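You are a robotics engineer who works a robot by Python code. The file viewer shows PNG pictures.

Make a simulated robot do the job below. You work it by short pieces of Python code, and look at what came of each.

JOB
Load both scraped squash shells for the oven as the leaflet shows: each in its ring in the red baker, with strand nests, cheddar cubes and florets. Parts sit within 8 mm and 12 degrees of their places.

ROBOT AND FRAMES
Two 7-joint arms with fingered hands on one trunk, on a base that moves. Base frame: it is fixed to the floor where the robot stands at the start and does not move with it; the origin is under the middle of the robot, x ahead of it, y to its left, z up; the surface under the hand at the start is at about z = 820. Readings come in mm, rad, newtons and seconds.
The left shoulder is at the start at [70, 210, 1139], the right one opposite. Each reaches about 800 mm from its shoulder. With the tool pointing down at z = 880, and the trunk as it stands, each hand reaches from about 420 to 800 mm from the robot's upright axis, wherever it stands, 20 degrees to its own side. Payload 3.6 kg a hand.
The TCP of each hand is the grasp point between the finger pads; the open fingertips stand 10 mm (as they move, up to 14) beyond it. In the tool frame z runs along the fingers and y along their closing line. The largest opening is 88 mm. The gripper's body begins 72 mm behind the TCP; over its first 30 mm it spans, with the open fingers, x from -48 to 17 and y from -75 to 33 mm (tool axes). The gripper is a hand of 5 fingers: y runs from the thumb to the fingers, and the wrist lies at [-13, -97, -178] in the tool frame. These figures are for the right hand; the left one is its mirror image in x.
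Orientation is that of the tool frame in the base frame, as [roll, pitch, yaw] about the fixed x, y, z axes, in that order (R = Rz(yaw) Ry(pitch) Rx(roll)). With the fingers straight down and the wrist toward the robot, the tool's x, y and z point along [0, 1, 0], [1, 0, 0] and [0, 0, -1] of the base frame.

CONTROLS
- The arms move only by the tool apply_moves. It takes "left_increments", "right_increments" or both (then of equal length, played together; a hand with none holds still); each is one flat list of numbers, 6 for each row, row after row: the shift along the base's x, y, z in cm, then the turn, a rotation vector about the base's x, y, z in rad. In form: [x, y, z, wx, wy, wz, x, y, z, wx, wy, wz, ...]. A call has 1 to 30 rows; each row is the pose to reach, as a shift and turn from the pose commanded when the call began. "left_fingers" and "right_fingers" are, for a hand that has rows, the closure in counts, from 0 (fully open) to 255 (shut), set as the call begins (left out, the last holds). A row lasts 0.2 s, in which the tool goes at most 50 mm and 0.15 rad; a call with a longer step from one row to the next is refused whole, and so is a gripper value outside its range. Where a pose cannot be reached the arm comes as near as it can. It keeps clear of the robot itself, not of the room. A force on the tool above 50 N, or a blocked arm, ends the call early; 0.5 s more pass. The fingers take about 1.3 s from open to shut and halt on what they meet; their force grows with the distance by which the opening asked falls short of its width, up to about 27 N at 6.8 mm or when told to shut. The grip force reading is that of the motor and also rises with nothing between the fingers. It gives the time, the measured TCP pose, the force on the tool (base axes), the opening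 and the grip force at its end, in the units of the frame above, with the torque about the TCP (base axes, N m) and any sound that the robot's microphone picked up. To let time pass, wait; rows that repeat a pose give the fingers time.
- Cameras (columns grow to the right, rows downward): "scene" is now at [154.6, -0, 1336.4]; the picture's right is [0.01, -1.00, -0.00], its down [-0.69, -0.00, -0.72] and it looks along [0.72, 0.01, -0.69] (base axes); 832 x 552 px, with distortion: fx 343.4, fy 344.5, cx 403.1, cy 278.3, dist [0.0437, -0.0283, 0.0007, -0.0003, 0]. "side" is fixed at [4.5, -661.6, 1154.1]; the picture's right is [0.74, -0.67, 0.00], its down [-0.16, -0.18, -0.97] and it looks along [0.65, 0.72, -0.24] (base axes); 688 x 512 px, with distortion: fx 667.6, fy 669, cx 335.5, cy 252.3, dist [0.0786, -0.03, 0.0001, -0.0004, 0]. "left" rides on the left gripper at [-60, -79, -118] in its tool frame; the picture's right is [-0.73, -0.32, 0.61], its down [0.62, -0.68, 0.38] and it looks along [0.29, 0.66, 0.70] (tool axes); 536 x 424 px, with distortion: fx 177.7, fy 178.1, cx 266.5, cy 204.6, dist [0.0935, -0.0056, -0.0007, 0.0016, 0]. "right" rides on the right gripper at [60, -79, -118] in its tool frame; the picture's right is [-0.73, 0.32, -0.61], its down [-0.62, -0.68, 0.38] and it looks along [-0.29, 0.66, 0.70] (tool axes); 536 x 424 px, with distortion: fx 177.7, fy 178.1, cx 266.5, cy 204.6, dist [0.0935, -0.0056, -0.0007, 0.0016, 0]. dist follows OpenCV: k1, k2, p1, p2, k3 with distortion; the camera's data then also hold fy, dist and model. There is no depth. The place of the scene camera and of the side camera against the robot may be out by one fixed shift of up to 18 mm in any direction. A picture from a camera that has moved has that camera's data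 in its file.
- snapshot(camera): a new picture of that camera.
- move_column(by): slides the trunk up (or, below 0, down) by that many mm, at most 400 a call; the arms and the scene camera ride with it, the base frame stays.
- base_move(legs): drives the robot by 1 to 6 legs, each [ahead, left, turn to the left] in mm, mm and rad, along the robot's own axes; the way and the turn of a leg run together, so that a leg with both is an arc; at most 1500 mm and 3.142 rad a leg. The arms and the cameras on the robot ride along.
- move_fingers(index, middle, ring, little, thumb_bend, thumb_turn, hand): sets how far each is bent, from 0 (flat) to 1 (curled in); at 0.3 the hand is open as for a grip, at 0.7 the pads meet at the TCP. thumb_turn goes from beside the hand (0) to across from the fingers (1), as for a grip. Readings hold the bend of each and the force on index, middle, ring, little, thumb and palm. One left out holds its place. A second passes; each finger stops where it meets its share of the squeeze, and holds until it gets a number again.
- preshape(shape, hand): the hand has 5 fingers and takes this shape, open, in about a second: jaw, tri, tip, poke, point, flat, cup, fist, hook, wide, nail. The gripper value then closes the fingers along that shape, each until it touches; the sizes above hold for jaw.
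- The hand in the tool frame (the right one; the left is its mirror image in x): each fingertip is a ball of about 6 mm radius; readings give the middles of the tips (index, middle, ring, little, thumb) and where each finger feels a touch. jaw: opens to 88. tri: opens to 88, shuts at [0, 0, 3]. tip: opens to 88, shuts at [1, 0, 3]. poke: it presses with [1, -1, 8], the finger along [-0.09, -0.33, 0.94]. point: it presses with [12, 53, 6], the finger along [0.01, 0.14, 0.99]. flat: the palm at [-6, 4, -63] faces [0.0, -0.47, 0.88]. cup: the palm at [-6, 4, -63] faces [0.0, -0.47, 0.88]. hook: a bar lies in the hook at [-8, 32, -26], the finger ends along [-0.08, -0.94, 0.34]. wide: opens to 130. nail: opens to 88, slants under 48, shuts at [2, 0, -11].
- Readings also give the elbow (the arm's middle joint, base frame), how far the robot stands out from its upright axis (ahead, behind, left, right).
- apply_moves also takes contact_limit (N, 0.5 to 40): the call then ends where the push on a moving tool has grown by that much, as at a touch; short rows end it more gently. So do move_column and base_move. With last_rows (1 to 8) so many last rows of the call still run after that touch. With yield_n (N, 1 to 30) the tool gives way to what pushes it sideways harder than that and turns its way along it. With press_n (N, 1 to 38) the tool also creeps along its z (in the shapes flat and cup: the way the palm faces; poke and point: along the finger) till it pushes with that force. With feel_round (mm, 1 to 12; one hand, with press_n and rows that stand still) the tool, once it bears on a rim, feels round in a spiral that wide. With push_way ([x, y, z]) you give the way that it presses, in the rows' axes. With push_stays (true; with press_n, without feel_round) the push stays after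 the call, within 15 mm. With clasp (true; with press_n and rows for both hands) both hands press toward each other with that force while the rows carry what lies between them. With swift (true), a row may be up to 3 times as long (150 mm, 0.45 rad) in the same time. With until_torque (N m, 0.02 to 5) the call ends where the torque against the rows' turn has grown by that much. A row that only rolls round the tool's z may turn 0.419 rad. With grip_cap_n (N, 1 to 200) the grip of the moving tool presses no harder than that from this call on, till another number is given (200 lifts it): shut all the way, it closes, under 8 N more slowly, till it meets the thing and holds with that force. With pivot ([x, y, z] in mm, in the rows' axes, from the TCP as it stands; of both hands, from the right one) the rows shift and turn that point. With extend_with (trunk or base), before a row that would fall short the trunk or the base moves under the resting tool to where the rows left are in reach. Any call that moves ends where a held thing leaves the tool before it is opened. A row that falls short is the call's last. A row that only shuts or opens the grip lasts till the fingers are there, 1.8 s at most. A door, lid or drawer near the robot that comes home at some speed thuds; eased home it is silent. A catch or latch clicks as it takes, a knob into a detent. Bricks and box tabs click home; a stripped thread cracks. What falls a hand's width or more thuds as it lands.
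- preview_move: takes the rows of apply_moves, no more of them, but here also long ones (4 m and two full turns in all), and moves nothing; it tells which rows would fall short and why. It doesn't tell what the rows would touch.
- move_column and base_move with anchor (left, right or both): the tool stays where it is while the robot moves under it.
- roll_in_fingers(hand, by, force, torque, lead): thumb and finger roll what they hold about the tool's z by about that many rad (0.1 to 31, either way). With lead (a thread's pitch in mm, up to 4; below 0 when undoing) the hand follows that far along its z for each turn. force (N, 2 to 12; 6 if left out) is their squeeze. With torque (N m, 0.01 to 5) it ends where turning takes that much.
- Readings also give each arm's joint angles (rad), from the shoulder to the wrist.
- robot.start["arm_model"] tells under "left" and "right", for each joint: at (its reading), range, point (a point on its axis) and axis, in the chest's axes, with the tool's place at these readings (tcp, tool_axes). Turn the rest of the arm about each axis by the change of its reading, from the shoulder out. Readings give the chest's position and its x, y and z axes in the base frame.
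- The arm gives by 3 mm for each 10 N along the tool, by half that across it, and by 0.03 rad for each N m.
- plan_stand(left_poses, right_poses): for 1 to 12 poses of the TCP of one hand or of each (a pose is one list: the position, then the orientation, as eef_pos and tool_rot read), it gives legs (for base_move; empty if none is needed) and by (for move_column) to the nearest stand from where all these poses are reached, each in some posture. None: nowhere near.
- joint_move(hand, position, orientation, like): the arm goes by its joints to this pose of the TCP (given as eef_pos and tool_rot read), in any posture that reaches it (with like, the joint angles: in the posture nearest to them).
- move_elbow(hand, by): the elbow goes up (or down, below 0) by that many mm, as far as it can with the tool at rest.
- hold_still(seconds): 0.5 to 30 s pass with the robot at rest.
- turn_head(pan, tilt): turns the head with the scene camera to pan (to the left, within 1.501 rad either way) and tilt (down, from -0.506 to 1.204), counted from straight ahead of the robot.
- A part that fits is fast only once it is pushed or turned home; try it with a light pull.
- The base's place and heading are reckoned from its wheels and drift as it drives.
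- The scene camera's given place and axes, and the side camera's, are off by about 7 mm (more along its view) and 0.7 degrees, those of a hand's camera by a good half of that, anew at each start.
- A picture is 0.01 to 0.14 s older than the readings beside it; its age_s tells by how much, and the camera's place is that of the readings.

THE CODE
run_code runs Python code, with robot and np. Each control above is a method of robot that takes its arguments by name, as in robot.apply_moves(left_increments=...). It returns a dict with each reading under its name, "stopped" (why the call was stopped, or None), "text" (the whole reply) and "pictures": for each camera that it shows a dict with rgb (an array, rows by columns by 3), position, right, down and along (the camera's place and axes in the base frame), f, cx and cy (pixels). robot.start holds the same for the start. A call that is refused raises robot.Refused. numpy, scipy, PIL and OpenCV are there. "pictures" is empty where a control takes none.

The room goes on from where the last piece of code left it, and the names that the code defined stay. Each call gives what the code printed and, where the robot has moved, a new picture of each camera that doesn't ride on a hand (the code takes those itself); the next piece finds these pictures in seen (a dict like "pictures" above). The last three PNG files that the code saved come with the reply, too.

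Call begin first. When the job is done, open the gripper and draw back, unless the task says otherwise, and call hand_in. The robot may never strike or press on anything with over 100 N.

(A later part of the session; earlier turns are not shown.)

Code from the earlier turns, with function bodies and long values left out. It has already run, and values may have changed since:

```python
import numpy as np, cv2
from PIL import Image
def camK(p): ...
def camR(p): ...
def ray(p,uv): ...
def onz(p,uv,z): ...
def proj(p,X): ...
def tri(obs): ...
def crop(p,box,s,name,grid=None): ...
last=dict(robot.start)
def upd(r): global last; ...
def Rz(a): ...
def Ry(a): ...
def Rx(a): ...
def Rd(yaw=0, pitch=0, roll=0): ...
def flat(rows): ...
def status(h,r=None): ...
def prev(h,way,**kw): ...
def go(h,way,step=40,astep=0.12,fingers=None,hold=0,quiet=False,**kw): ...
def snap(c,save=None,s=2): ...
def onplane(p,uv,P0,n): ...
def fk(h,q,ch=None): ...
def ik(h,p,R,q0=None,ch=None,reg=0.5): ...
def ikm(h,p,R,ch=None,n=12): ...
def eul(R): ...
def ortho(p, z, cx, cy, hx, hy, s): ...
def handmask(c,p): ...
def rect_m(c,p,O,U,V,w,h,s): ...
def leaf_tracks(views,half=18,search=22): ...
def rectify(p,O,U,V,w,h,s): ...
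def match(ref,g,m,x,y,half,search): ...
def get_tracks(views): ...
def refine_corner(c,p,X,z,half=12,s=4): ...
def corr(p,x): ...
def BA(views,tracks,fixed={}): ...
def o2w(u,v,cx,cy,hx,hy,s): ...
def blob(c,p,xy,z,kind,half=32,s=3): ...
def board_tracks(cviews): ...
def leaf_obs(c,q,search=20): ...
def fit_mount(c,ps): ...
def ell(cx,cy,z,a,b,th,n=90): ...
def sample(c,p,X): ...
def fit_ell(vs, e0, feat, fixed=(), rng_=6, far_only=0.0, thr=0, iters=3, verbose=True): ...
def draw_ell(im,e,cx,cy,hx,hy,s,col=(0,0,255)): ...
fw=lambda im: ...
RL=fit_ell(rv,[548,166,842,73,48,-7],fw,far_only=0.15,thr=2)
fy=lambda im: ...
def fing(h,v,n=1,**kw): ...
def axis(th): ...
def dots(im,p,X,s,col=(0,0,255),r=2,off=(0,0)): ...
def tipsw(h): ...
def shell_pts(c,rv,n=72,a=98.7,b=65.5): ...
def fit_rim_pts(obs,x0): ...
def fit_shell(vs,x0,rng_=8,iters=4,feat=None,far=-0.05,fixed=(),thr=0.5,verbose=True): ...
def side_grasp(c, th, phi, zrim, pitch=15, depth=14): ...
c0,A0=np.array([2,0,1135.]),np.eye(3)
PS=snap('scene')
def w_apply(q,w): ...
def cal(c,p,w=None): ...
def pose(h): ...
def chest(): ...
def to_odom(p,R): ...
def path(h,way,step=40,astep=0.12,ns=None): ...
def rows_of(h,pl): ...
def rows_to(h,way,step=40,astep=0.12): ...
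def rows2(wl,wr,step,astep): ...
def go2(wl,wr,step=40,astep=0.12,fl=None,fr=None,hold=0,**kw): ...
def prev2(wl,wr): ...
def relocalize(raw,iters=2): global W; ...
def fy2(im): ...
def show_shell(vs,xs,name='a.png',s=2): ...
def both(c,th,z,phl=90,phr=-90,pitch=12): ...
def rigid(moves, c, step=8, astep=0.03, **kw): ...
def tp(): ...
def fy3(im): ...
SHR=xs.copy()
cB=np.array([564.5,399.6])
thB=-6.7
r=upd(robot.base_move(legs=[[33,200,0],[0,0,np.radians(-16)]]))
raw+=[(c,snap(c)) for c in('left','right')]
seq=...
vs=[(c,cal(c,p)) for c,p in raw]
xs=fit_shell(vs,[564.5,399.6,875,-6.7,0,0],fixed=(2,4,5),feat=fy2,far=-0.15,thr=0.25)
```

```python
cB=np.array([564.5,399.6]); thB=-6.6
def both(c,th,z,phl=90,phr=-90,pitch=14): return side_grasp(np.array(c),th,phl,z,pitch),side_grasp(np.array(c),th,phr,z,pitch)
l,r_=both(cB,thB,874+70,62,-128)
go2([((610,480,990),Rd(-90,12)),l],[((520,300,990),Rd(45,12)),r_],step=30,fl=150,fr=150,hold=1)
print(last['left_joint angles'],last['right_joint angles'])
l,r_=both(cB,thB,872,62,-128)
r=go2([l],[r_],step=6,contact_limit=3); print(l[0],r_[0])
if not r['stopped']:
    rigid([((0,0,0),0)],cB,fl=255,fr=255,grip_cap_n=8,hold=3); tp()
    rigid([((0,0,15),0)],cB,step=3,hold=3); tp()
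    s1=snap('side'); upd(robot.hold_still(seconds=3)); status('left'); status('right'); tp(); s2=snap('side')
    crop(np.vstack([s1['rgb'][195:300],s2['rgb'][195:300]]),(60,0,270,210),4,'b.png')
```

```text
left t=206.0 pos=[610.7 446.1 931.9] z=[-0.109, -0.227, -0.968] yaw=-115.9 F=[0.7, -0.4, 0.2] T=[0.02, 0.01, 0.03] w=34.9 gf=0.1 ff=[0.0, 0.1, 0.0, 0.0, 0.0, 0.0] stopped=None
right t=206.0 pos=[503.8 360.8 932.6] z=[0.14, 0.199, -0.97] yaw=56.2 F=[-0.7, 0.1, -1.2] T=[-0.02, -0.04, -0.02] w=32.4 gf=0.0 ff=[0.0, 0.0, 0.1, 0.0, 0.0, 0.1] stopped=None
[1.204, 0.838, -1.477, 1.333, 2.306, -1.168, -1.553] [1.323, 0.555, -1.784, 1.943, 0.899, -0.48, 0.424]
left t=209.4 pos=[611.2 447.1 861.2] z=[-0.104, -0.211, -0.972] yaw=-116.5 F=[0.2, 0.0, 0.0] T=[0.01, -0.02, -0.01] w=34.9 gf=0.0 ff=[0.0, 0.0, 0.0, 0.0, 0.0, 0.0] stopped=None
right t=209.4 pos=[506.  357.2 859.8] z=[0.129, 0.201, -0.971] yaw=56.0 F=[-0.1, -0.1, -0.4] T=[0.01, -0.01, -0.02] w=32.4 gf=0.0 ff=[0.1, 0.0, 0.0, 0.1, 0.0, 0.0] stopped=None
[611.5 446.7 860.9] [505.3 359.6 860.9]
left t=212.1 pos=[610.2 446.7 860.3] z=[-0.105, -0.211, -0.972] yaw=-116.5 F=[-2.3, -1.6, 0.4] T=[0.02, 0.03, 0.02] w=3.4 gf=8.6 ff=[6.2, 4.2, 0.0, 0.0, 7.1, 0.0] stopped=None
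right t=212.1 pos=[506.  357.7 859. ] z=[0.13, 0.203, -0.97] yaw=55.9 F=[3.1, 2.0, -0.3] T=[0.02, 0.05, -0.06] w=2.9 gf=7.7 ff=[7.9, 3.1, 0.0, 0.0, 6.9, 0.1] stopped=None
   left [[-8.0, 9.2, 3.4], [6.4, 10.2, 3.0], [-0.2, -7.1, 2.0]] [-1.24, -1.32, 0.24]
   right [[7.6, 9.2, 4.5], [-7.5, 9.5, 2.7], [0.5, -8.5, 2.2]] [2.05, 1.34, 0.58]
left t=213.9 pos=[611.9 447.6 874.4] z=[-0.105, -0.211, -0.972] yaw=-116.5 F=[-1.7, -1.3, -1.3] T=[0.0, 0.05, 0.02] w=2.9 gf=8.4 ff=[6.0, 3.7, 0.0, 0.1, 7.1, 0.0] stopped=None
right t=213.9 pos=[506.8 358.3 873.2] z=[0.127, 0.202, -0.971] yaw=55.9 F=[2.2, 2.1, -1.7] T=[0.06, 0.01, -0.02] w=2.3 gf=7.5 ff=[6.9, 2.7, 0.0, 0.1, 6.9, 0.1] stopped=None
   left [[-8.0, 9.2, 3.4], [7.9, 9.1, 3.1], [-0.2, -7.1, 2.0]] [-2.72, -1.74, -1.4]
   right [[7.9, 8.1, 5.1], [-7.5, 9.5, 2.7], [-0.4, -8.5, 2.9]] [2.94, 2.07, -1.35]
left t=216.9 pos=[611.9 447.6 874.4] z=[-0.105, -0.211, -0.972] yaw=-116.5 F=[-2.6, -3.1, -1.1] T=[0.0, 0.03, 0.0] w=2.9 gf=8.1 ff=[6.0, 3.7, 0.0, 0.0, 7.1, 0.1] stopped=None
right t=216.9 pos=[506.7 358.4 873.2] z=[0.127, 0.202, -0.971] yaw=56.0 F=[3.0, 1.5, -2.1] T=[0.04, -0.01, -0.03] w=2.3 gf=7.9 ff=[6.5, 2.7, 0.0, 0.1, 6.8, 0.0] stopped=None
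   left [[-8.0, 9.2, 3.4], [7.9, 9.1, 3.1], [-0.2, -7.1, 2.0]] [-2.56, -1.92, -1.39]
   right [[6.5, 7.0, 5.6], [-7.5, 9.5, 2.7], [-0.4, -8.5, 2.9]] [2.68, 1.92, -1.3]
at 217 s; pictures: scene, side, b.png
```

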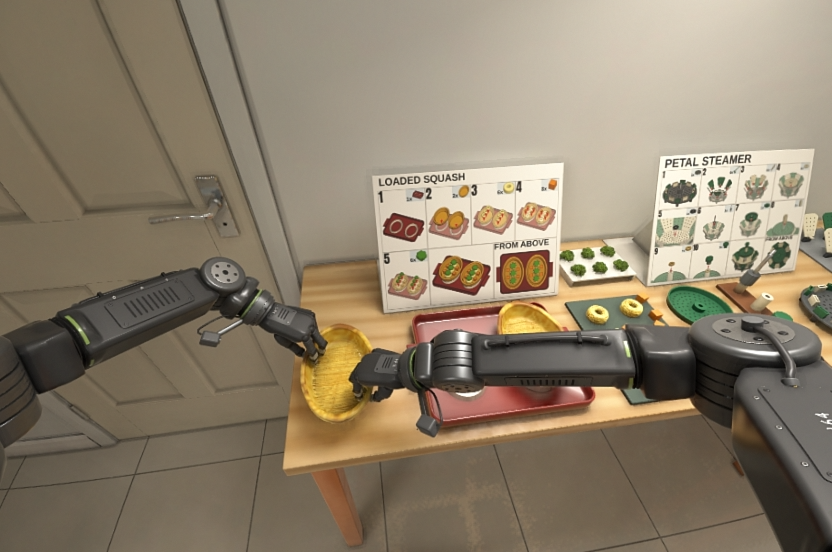

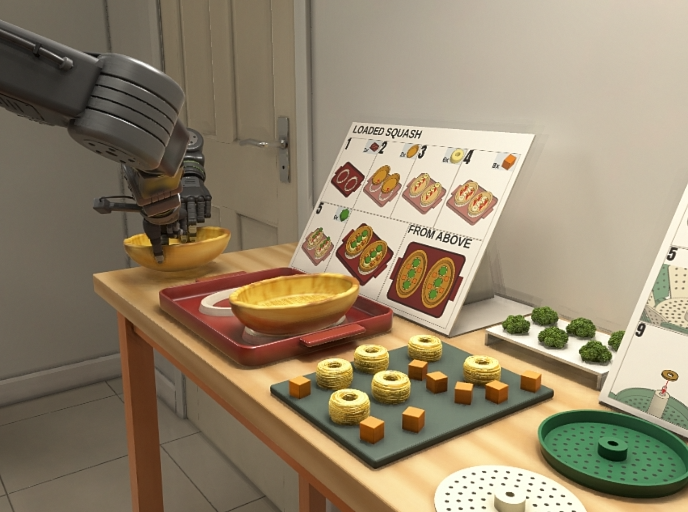

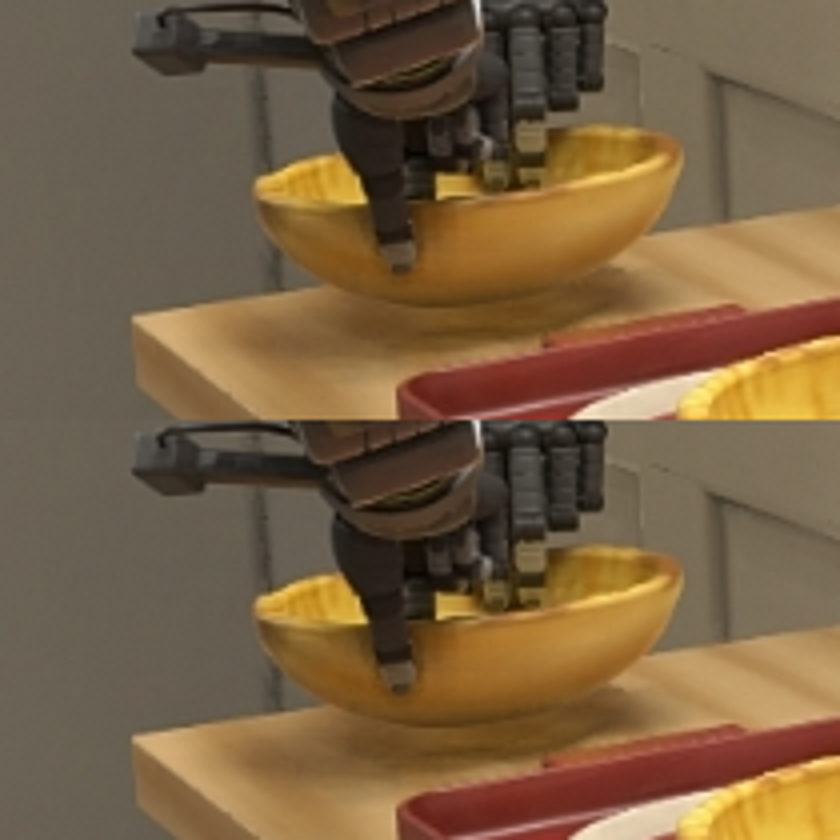

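```python
rigid([((0,0,35),0)],cB,step=5)
d=RL[:2]-cB
rigid([((d[0]*.05,d[1]*.05,0),0),((d[0]*.95,d[1]*.95,0),-.5),((d[0],d[1],0),-.5)],cB,step=12,hold=1); tp()
rigid([((0,0,-22),0)],RL[:2],step=5,hold=2); tp()
vs=[(c,cal(c,snap(c))) for c in('scene','side','left','right')]
show_shell(vs,[RL[0],RL[1],874+27,-7.1,0,0])
crop(vs[1][1],(150,220,380,370),5,'b.png')
```

```text
left t=218.9 pos=[611.9 446.7 911.5] z=[-0.105, -0.211, -0.972] yaw=-116.4 F=[-3.0, -3.0, -2.0] T=[-0.02, 0.04, 0.02] w=2.7 gf=8.4 ff=[6.6, 3.5, 0.1, 0.1, 7.1, 0.0] stopped=None
right t=218.9 pos=[506.6 359.1 908. ] z=[0.129, 0.2, -0.971] yaw=55.8 F=[2.1, 2.7, -0.8] T=[0.03, -0.02, -0.01] w=2.3 gf=8.0 ff=[6.7, 3.1, 0.0, 0.0, 6.8, 0.0] stopped=None
left t=223.4 pos=[599.3 212.8 911.6] z=[-0.104, -0.209, -0.972] yaw=-116.5 F=[-3.0, -1.5, -1.1] T=[0.0, 0.03, 0.03] w=2.7 gf=8.1 ff=[6.1, 3.5, 0.1, 0.0, 7.1, 0.1] stopped=None
right t=223.4 pos=[493.1 125.3 908.6] z=[0.131, 0.203, -0.97] yaw=55.4 F=[3.4, 2.3, -0.8] T=[0.03, 0.01, -0.03] w=2.0 gf=7.9 ff=[7.1, 2.9, 0.0, 0.0, 7.1, 0.0] stopped=None
   left [[-8.3, 7.3, 3.5], [7.9, 9.1, 3.1], [0.5, -8.3, 3.4]] [-2.56, -1.92, -1.39]
   right [[6.5, 7.0, 5.6], [-7.5, 9.0, 3.0], [-0.4, -8.5, 2.9]] [2.68, 1.92, -1.3]
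left t=224.9 pos=[597.6 213.1 888.3] z=[-0.108, -0.206, -0.973] yaw=-116.9 F=[-2.9, -2.0, -1.3] T=[0.01, 0.03, 0.01] w=2.7 gf=8.1 ff=[6.5, 3.5, 0.0, 0.0, 7.0, 0.0] stopped=None
right t=224.9 pos=[492.  125.3 887.2] z=[0.133, 0.202, -0.97] yaw=55.2 F=[2.6, 2.7, -2.1] T=[0.01, -0.01, -0.05] w=2.0 gf=7.9 ff=[7.4, 2.8, 0.0, 0.1, 7.0, 0.1] stopped=None
   left [[-8.3, 7.3, 3.5], [7.9, 9.1, 3.1], [0.5, -8.3, 3.4]] [-2.94, -2.67, -1.7]
   right [[6.5, 7.0, 5.6], [-7.5, 9.0, 3.0], [-0.4, -8.5, 2.9]] [3.43, 2.48, -1.62]
at 225 s; pictures: scene, side, a.png, b.png
```

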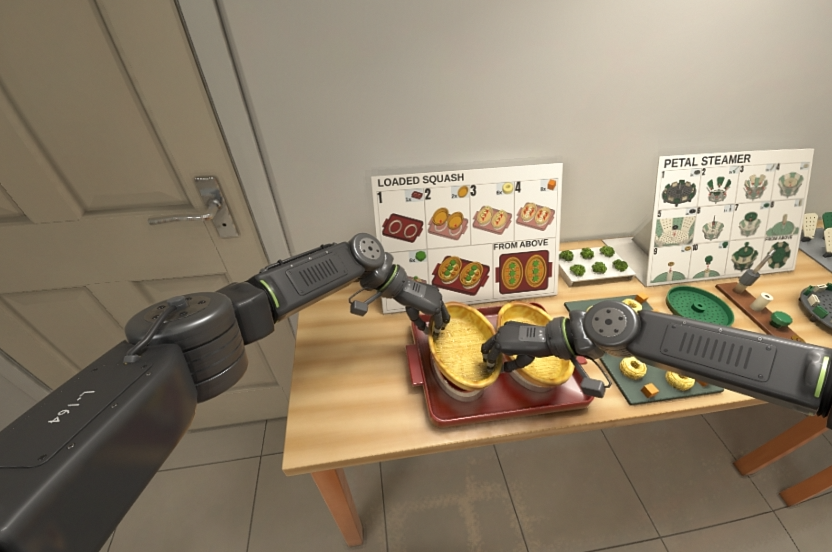

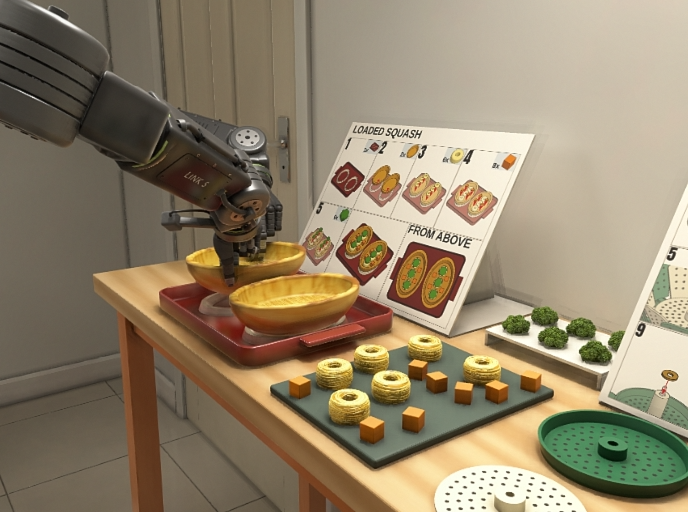

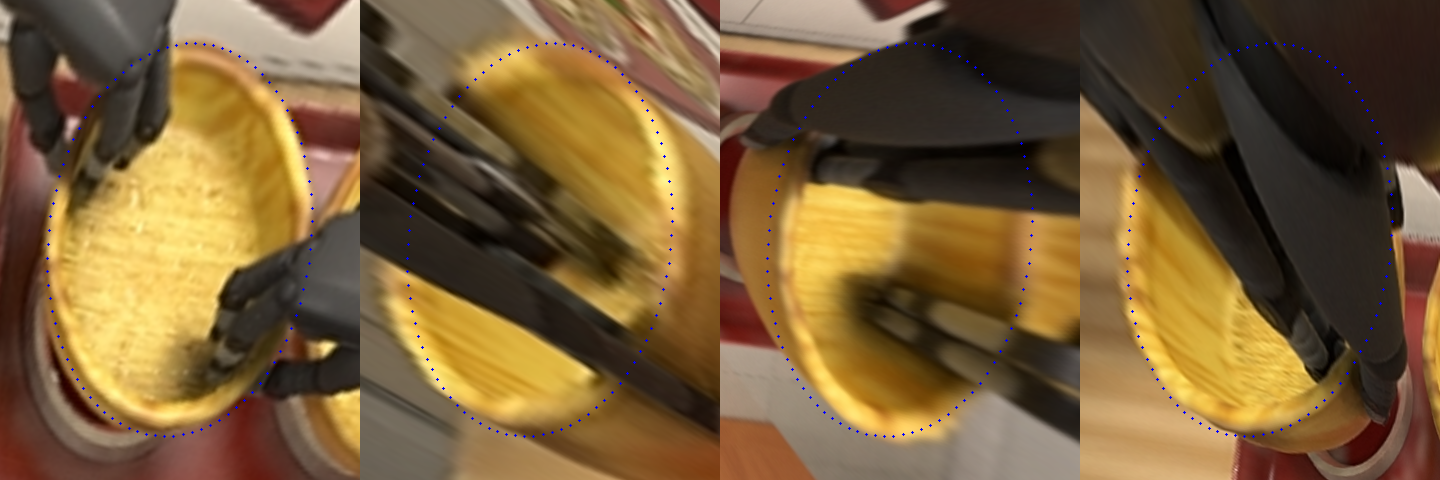

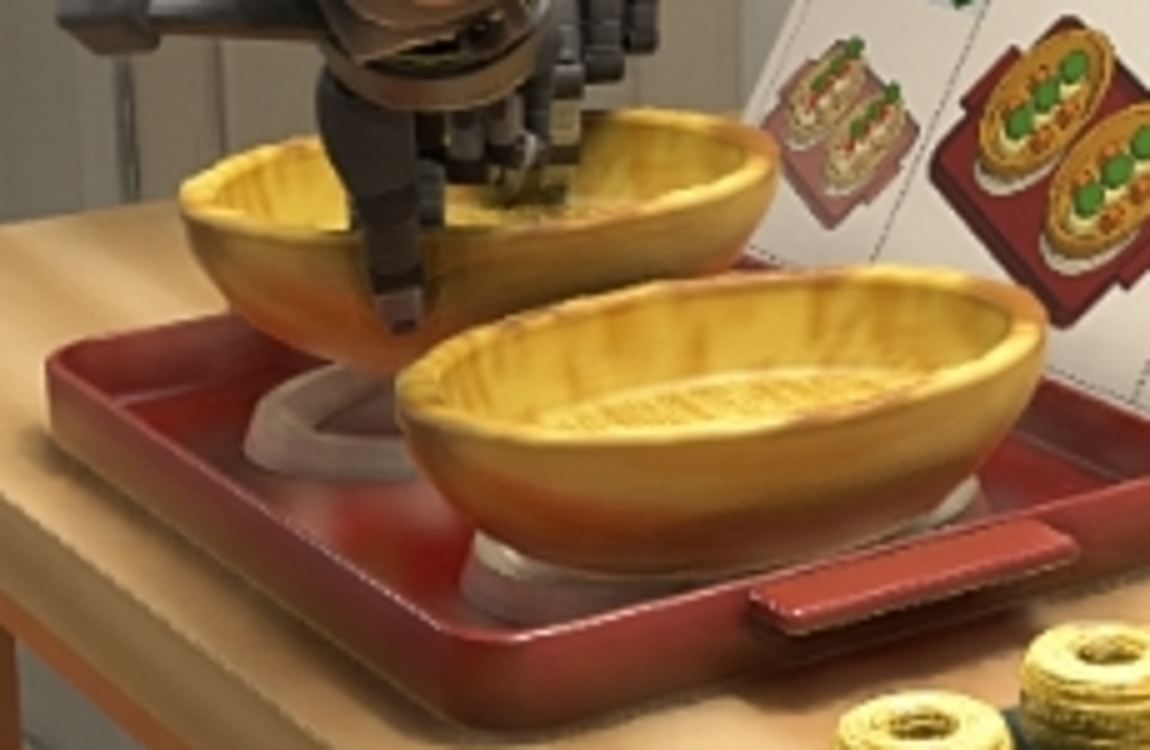

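```python
r=rigid([((1,1.8,-14),0)],RL[:2],step=4)
r=rigid([((0,0,-14),0)],RL[:2],step=1,contact_limit=2.2)
upd(robot.hold_still(seconds=0.6)); status('left'); status('right'); tp()
fz=last['left_mean force'][2]+last['right_mean force'][2]; print('fz',fz)
if fz<-0.8:
    r=rigid([((0,0,-2),0)],RL[:2],step=1,hold=3); tp()
crop(snap('side'),(150,220,380,370),5,'b.png')
```

```text
left t=226.3 pos=[599.1 214.1 873.7] z=[-0.109, -0.207, -0.972] yaw=-116.8 F=[-2.7, -1.8, -0.9] T=[-0.01, 0.02, 0.0] w=2.7 gf=8.3 ff=[6.4, 3.2, 0.0, 0.0, 7.0, 0.0] stopped=None
right t=226.3 pos=[493.7 127.5 872.2] z=[0.132, 0.203, -0.97] yaw=55.2 F=[3.1, 1.1, -1.5] T=[-0.02, 0.03, -0.02] w=2.0 gf=8.0 ff=[7.3, 2.6, 0.0, 0.0, 7.3, 0.0] stopped=None
left t=228.9 pos=[600.3 215.4 866.8] z=[-0.107, -0.205, -0.973] yaw=-116.9 F=[-1.6, -1.6, 0.5] T=[-0.01, 0.01, 0.06] w=2.9 gf=8.5 ff=[5.9, 3.6, 0.1, 0.1, 7.9, 0.1] stopped=stopped in row 11 (right hand): the force on the tool changed by as much as was asked; the commanded pose now lies on the row's line, as far along as the tool got
right t=228.9 pos=[495.1 128.4 864.6] z=[0.134, 0.205, -0.969] yaw=55.1 F=[0.7, 1.6, 0.2] T=[0.02, -0.07, -0.02] w=1.9 gf=8.3 ff=[7.2, 3.1, 0.0, 0.0, 7.7, 0.0] stopped=stopped in row 11 (right hand): the force on the tool changed by as much as was asked; the commanded pose now lies on the row's line, as far along as the tool got
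left t=229.5 pos=[600.4 215.2 866.8] z=[-0.107, -0.205, -0.973] yaw=-116.9 F=[-3.0, -2.0, 0.7] T=[0.0, 0.01, 0.01] w=2.9 gf=8.2 ff=[6.3, 3.9, 0.0, 0.1, 7.1, 0.0] stopped=None
right t=229.5 pos=[494.9 128.3 864.7] z=[0.134, 0.205, -0.969] yaw=55.1 F=[4.7, 2.1, 0.1] T=[0.03, -0.02, -0.07] w=1.9 gf=7.7 ff=[8.7, 3.2, 0.0, 0.0, 6.9, 0.1] stopped=None
   left [[-8.3, 7.3, 3.5], [8.2, 9.5, 3.0], [0.5, -8.3, 3.4]] [-2.83, -1.05, 0.59]
   right [[8.5, 7.6, 4.2], [-7.6, 9.3, 4.0], [-0.4, -8.5, 2.9]] [2.74, 1.81, 0.02]
fz 0.61
at 230 s; pictures: scene, side, b.png
```

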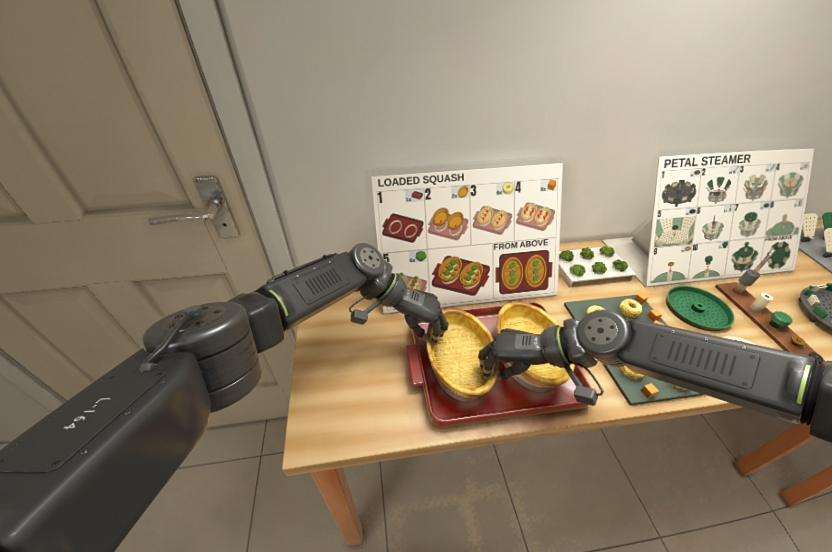

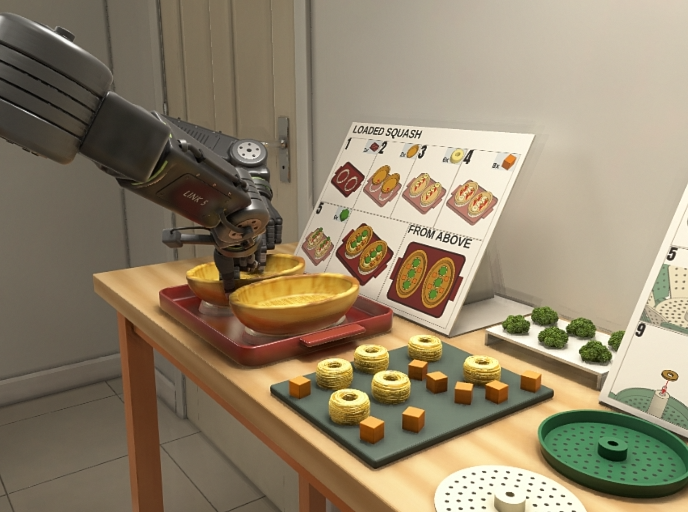

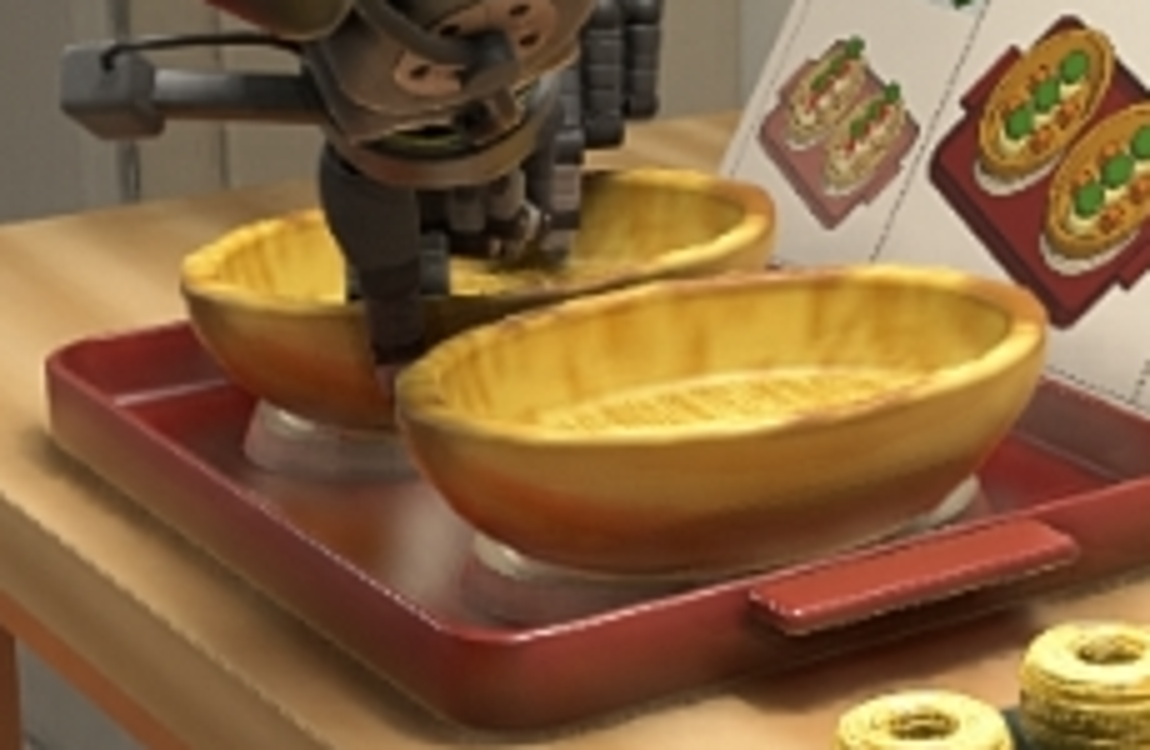

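```python
r=rigid([((0,0,0),0)],RL[:2],fl=185,fr=185,hold=3)
r=rigid([((0,0,42),0)],RL[:2],step=8)
go2([((580,290,1010),Rd(-70,10))],[((580,60,1000),Rd(30,5))],step=30,hold=2)
vs=[(c,cal(c,snap(c))) for c in('scene','side','left','right')]
xs=fit_shell(vs,[RL[0],RL[1],880,-7.1,0,0],feat=fy3,far=-0.1,thr=1,rng_=5); SHL=xs.copy()
show_shell(vs,xs)
xs=fit_shell(vs,SHR,feat=fy3,far=-0.1,thr=1,rng_=5)
crop(vs[1][1],(150,220,380,370),5,'b.png')
```

```text
left t=233.1 pos=[599.9 217.  868. ] z=[-0.107, -0.204, -0.973] yaw=-116.9 F=[1.1, 0.2, 0.4] T=[0.0, 0.01, 0.03] w=23.4 gf=0.0 ff=[0.1, 0.0, 0.1, 0.0, 0.1, 0.1] stopped=None
right t=233.1 pos=[493.9 129.9 864.9] z=[0.132, 0.204, -0.97] yaw=55.1 F=[-0.5, 0.1, -0.3] T=[0.0, -0.02, 0.0] w=22.8 gf=0.0 ff=[0.1, 0.0, 0.1, 0.0, 0.0, 0.0] stopped=None
left t=234.9 pos=[599.9 217.1 908.2] z=[-0.107, -0.204, -0.973] yaw=-116.9 F=[-0.3, 0.3, 0.6] T=[0.0, -0.02, 0.0] w=23.4 gf=0.2 ff=[0.0, 0.0, 0.1, 0.0, 0.0, 0.0] stopped=None
right t=234.9 pos=[494.3 129.3 907.4] z=[0.132, 0.204, -0.97] yaw=55.1 F=[-0.1, -0.1, -0.1] T=[0.03, 0.0, -0.01] w=22.8 gf=0.1 ff=[0.0, 0.0, 0.1, 0.0, 0.0, 0.0] stopped=None
left t=237.1 pos=[ 580.1  291.4 1011.5] z=[0.068, -0.166, -0.984] yaw=-69.9 F=[0.1, -0.8, -0.2] T=[-0.01, 0.02, 0.01] w=23.4 gf=0.0 ff=[0.1, 0.0, 0.1, 0.1, 0.0, 0.0] stopped=None
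right t=237.1 pos=[ 579.8   60.5 1000.3] z=[0.075, 0.041, -0.996] yaw=30.1 F=[0.1, 0.0, 0.4] T=[0.0, 0.01, 0.0] w=22.8 gf=0.1 ff=[0.1, 0.0, 0.1, 0.0, 0.0, 0.1] stopped=None
shell [554.1 170.9 879.1  -6.7   0.8  -2. ] n [54, 22, 44, 43] med 0.9
shell [535.8  25.6 880.1  -7.   -0.2   1.6] n [49, 39, 31, 47] med 1.26
at 237 s; pictures: scene, side, a.png, b.png
```

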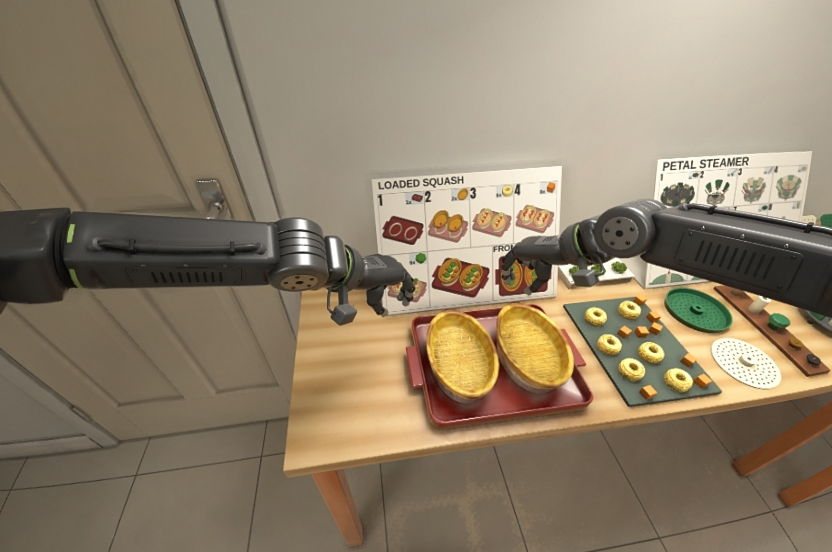

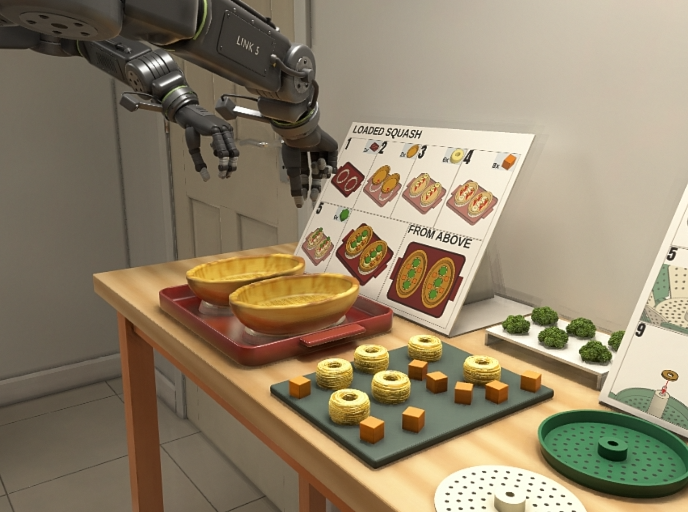

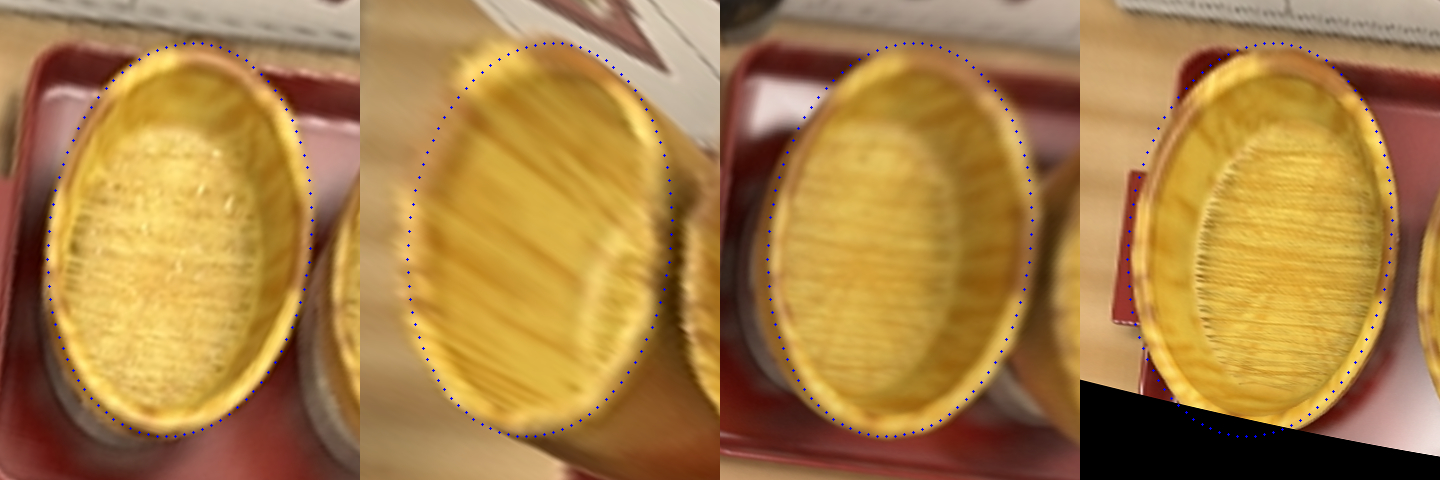

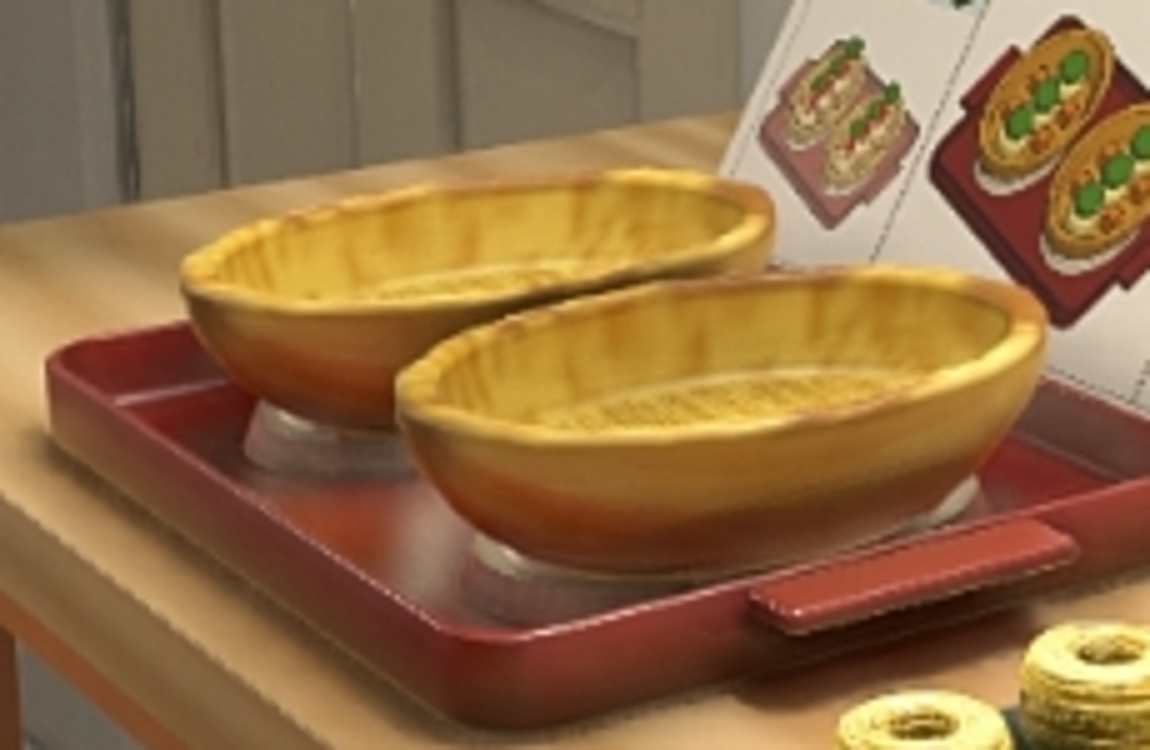

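```python
tests=[('Lcube',(600,195,862),Rd(-7)),('Lcube',(520,200,930),Rd(-7)),('Lcube',(520,200,862),Rd(-7)),('Lnest',(596,163,862),Rd(83)),('Rcube',(510,0,862),Rd(-7)),('Rnest',(490,32,862),Rd(83)),('Rnest',(580,20,930),Rd(83)),
('b',(398,-142,842),Rd(0)),('b',(395,-258,842),Rd(0)),('b',(406,-213,842),Rd(60)),('b',(598,-298,842),Rd(10)),('b',(578,-252,842),Rd(83)),('f',(760,-340,875),Rd(40)),('f',(720,-200,875),Rd(40))]
for bx,by,byaw,dz in [(50,90,0,30),(50,90,0,90),(60,40,10,60),(40,120,0,60)]:
    ch=(c0+[bx,by,dz],Rz(byaw)); o=[]
    for n,p,R in tests:
        yaw=np.degrees(np.arctan2(R[1,1],R[0,1]))
        q0=[1.5,0.6,-1.9,1.7,0.8,-1.0,1.4] if yaw<30 else [1.4,0.7,-1.7,1.5,1.9,-0.8,-0.6]
        q,e,m=ik('right',np.array(p,float),R,q0,ch); o.append(f'{n}:{e:.0f}/{m:.2f}')
    print(bx,by,byaw,dz,' '.join(o))
```

```text
50 90 0 30 Lcube:0/0.26 Lcube:0/0.23 Lcube:0/0.21 Lnest:0/0.62 Rcube:0/0.21 Rnest:0/0.61 Rnest:0/0.50 b:5/0.00 b:0/0.13 b:0/0.39 b:0/0.62 b:0/0.32 f:45/0.16 f:0/0.60
50 90 0 90 Lcube:0/0.26 Lcube:0/0.22 Lcube:0/0.21 Lnest:0/0.57 Rcube:0/0.20 Rnest:0/0.72 Rnest:0/0.58 b:0/0.13 b:0/0.27 b:0/0.51 b:0/0.41 b:0/0.34 f:57/0.16 f:0/0.64
60 40 10 60 Lcube:0/0.27 Lcube:0/0.23 Lcube:0/0.19 Lnest:0/0.74 Rcube:0/0.11 Rnest:0/0.51 Rnest:0/0.64 b:18/0.00 b:0/0.03 b:0/0.25 b:0/0.52 b:0/0.48 f:4/0.16 f:0/0.80
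40 120 0 60 Lcube:0/0.33 Lcube:0/0.28 Lcube:0/0.24 Lnest:0/0.63 Rcube:0/0.23 Rnest:0/0.69 Rnest:0/0.49 b:0/0.10 b:0/0.28 b:0/0.54 b:0/0.74 b:0/0.25 f:69/0.16 f:0/0.51
at 237 s; pictures: none, as the robot has not moved
```

```python
r=upd(robot.base_move(legs=[[0,0,np.radians(16)],[-40,-317,0]])); print(last['robot x, y, heading'],last['chest position'],r['stopped']); status('left'); status('right')
raw=[(c,snap(c)) for c in('left','right','scene')]
upd(robot.preshape(shape='tip',hand='right'))
go2([((560,380,1030),Rd(-45,10))],[((600,-20,990),Rd(20,5))],hold=2,fr=190)
raw+=[(c,snap(c)) for c in('left','right')]
go2([((520,420,1040),Rd(-45,10))],[((600,-180,970),Rd(15,5))],hold=2)
raw+=[(c,snap(c)) for c in('right','scene')]
relocalize(raw)
vs=[(c,cal(c,p)) for c,p in raw]
SHL=fit_shell(vs,[RL[0],RL[1],880,-7.1,0,0],feat=fy3,far=-0.1,thr=1,rng_=5)
show_shell(vs[:1]+vs[3:5]+vs[6:],SHL)
SHR=fit_shell(vs,SHR,feat=fy3,far=-0.1,thr=1,rng_=5)
show_shell(vs[:2]+vs[4:5]+vs[6:],SHR,'b.png')
```

```text
[32.9, 102.9, 0.008] [35.1, 102.5, 1239.2] None
left t=241.0 pos=[ 553.8  124.9 1010.7] z=[0.109, -0.141, -0.984] yaw=-54.0 F=[0.4, -0.3, 0.3] T=[-0.01, 0.0, -0.01] w=23.4 gf=0.0 ff=[0.0, 0.1, 0.0, 0.0, 0.0, 0.1] stopped=None
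right t=241.0 pos=[ 617.2  -98.  1001.1] z=[0.06, 0.06, -0.996] yaw=46.2 F=[-0.6, 0.7, -0.1] T=[0.03, 0.0, 0.0] w=22.8 gf=0.0 ff=[0.0, 0.1, 0.0, 0.0, 0.0, 0.0] stopped=None
left t=244.9 pos=[ 560.7  380.4 1031.7] z=[0.127, -0.124, -0.984] yaw=-44.8 F=[-0.3, 0.8, -0.8] T=[0.01, 0.05, 0.0] w=23.4 gf=0.0 ff=[0.0, 0.0, 0.0, 0.0, 0.0, 0.1] stopped=None
right t=244.9 pos=[600.3 -19.8 989.6] z=[0.079, 0.024, -0.997] yaw=19.8 F=[0.4, -0.4, -0.2] T=[-0.01, 0.02, -0.01] w=21.7 gf=0.0 ff=[0.0, 0.1, 0.1, 0.0, 0.0, 0.1] stopped=None
left t=246.8 pos=[ 520.6  418.1 1039.1] z=[0.119, -0.124, -0.985] yaw=-44.8 F=[0.5, -0.2, -0.8] T=[-0.02, 0.02, -0.01] w=23.4 gf=0.0 ff=[0.1, 0.0, 0.0, 0.0, 0.1, 0.1] stopped=None
right t=246.8 pos=[ 601.1 -179.9  970.7] z=[0.087, 0.029, -0.996] yaw=15.1 F=[0.5, 0.2, 0.2] T=[0.04, -0.02, -0.01] w=22.1 gf=0.1 ff=[0.0, 0.1, 0.0, 0.1, 0.0, 0.0] stopped=None
W [2.04, -0.2, -0.18] [23, 58, 65, 64, 58, 46, 86] rms 0.17 shift at baker [ 2.4 -1.9  0. ]
W [2.07, -0.29, -0.17] [23, 59, 65, 63, 59, 46, 86] rms 0.17 shift at baker [ 2.4 -1.9  0. ]
[[ 0.3 -0.6 -0.2  0.7  0.7  0.1]
 [-0.3 -0.7  0.1  0.2  0.1 -0.1]
 [-0.   0.1 -0.2 -0.1 -0.2 -0. ]
 [-0.4  0.2 -0.  -0.  -0.3 -0.1]
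 [ 0.8 -0.3  0.3  0.3  0.8 -0.7]
 [ 0.2  0.4  0.2  0.1  0.4 -0.1]
 [-0.1  0.1 -0.  -0.1 -0.1  0. ]]
shell [552.2 168.1 880.3  -5.6   0.4  -0.9] n [52, 24, 57, 47, 23, 3, 56] med 0.76
shell [533.   26.1 880.3  -6.9  -0.7  -0.1] n [58, 41, 57, 37, 56, 22, 57] med 0.74
at 247 s; pictures: scene, side, a.png, b.png
```

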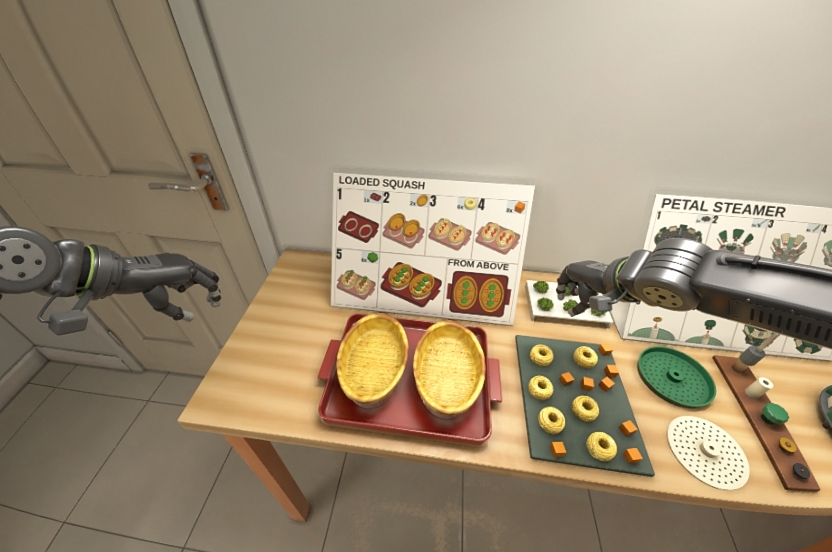

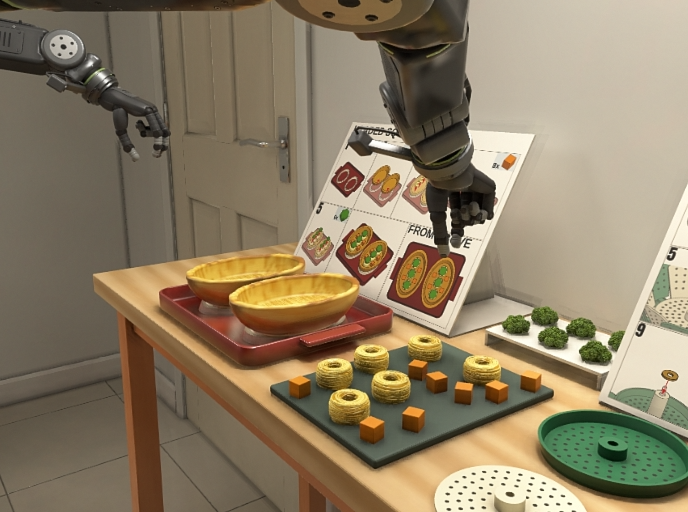

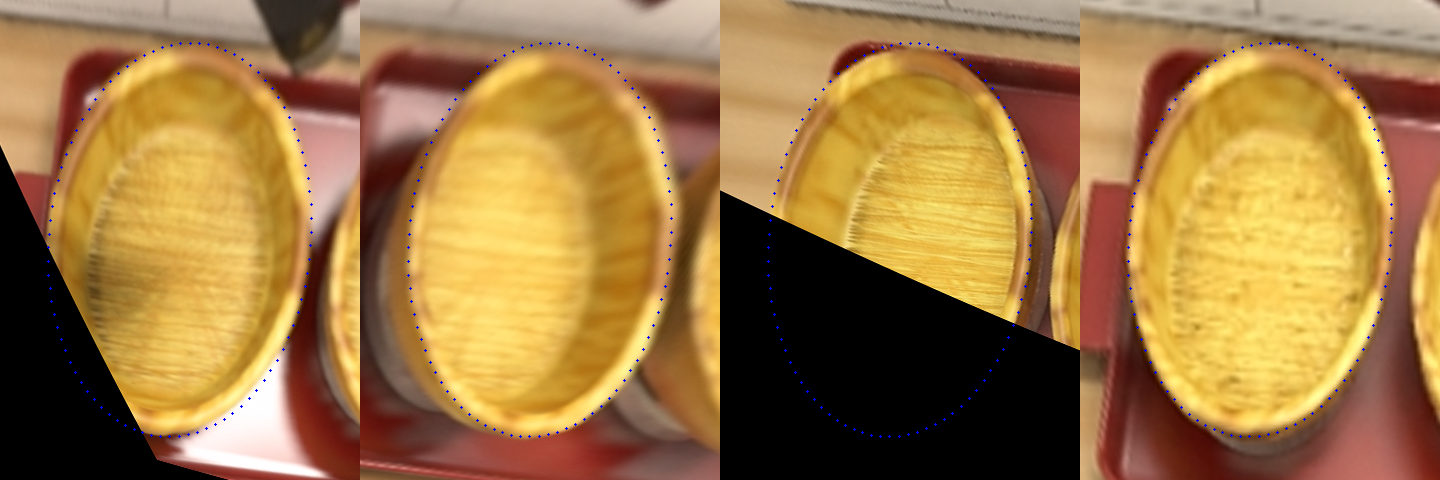

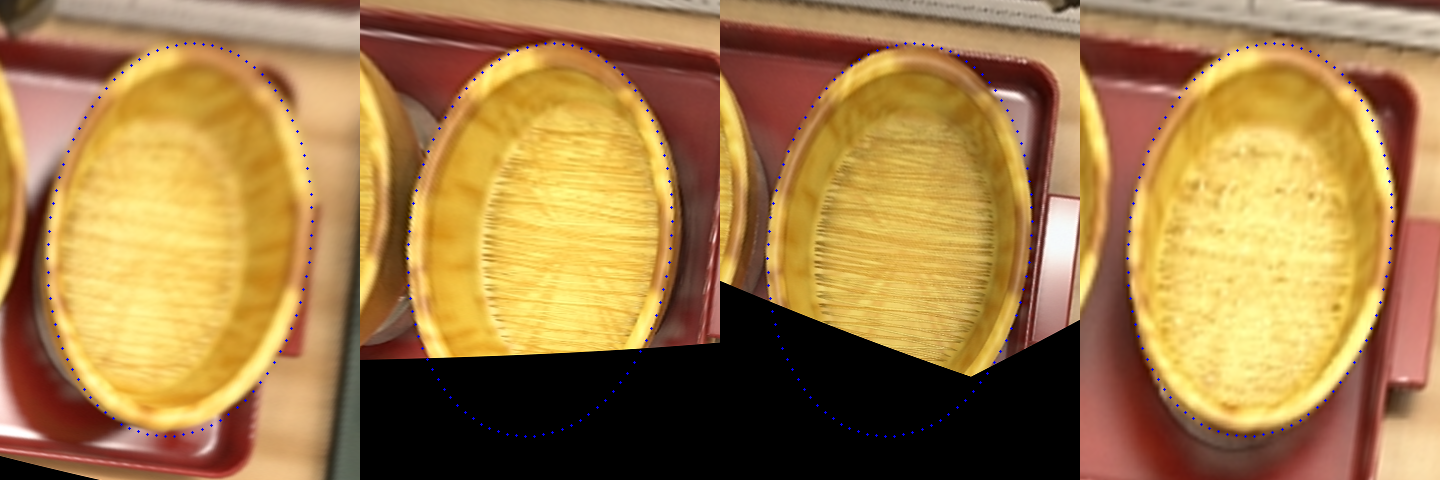

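```python
def toolview(p,h,plane,s=5,rngy=(-70,70),rngz=(-90,30),off=0):
    P,R=pose(h); a=R[:,1] if plane=='yz' else R[:,0]; b=R[:,0] if plane=='yz' else R[:,1]
    im=rectify(p,P+a*rngy[0]+R[:,2]*rngz[0]+b*off,a,R[:,2],rngy[1]-rngy[0],rngz[1]-rngz[0],s).copy()
    for y in range(rngy[0],rngy[1],10):
        for z in range(rngz[0],rngz[1],10):
            cv2.circle(im,(int((y-rngy[0])*s),int((z-rngz[0])*s)),2 if (y==0 or z==0) else 1,(0,255,0) if (y==0 or z==0) else (0,120,255),-1)
    return im
go('right',[((520,-230,1110),Rd(48,0))],hold=2); v1=toolview(cal('side',snap('side')),'right','xz'); print(last['right_fingertips'])
r=prev('right',[((560,-200,1110),Rd(-30,0))])
go('right',[((560,-200,1110),Rd(-25,0))],hold=2); v2=toolview(cal('side',snap('side')),'right','yz'); print(last['right_joint angles'])
Image.fromarray(np.hstack([v1,v2])).save('a.png')
```

```text
right t=248.5 pos=[ 518.2 -231.2 1108.5] z=[0.002, 0.001, -1.0] yaw=48.0 F=[-0.8, -0.6, 0.2] T=[-0.01, -0.02, -0.02] w=22.1 gf=0.0 ff=[0.1, 0.0, 0.1, 0.0, 0.1, 0.1] stopped=None
[[-0.2, 16.2, 4.4], [-7.2, -3.4, -40.8], [-20.6, -5.7, -46.2], [-31.4, -7.4, -52.2], [0.5, -17.8, 1.5]]
every row is in reach
right fingertips at the last pose, as now bent (base frame): [[574.0, -205.0, 1107.0], [553.0, -201.0, 1151.0], [544.0, -211.0, 1157.0], [538.0, -220.0, 1163.0], [544.0, -187.0, 1109.0]]
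right t=251.3 pos=[ 559.7 -198.5 1111. ] z=[0.001, -0.005, -1.0] yaw=-24.9 F=[-0.5, 0.0, 0.9] T=[0.03, 0.0, 0.02] w=22.1 gf=0.1 ff=[0.1, 0.1, 0.1, 0.0, 0.0, 0.0] stopped=None
[2.053, 1.114, -1.988, 2.014, 1.131, -1.351, 1.382]
at 251 s; pictures: scene, side, a.png
```

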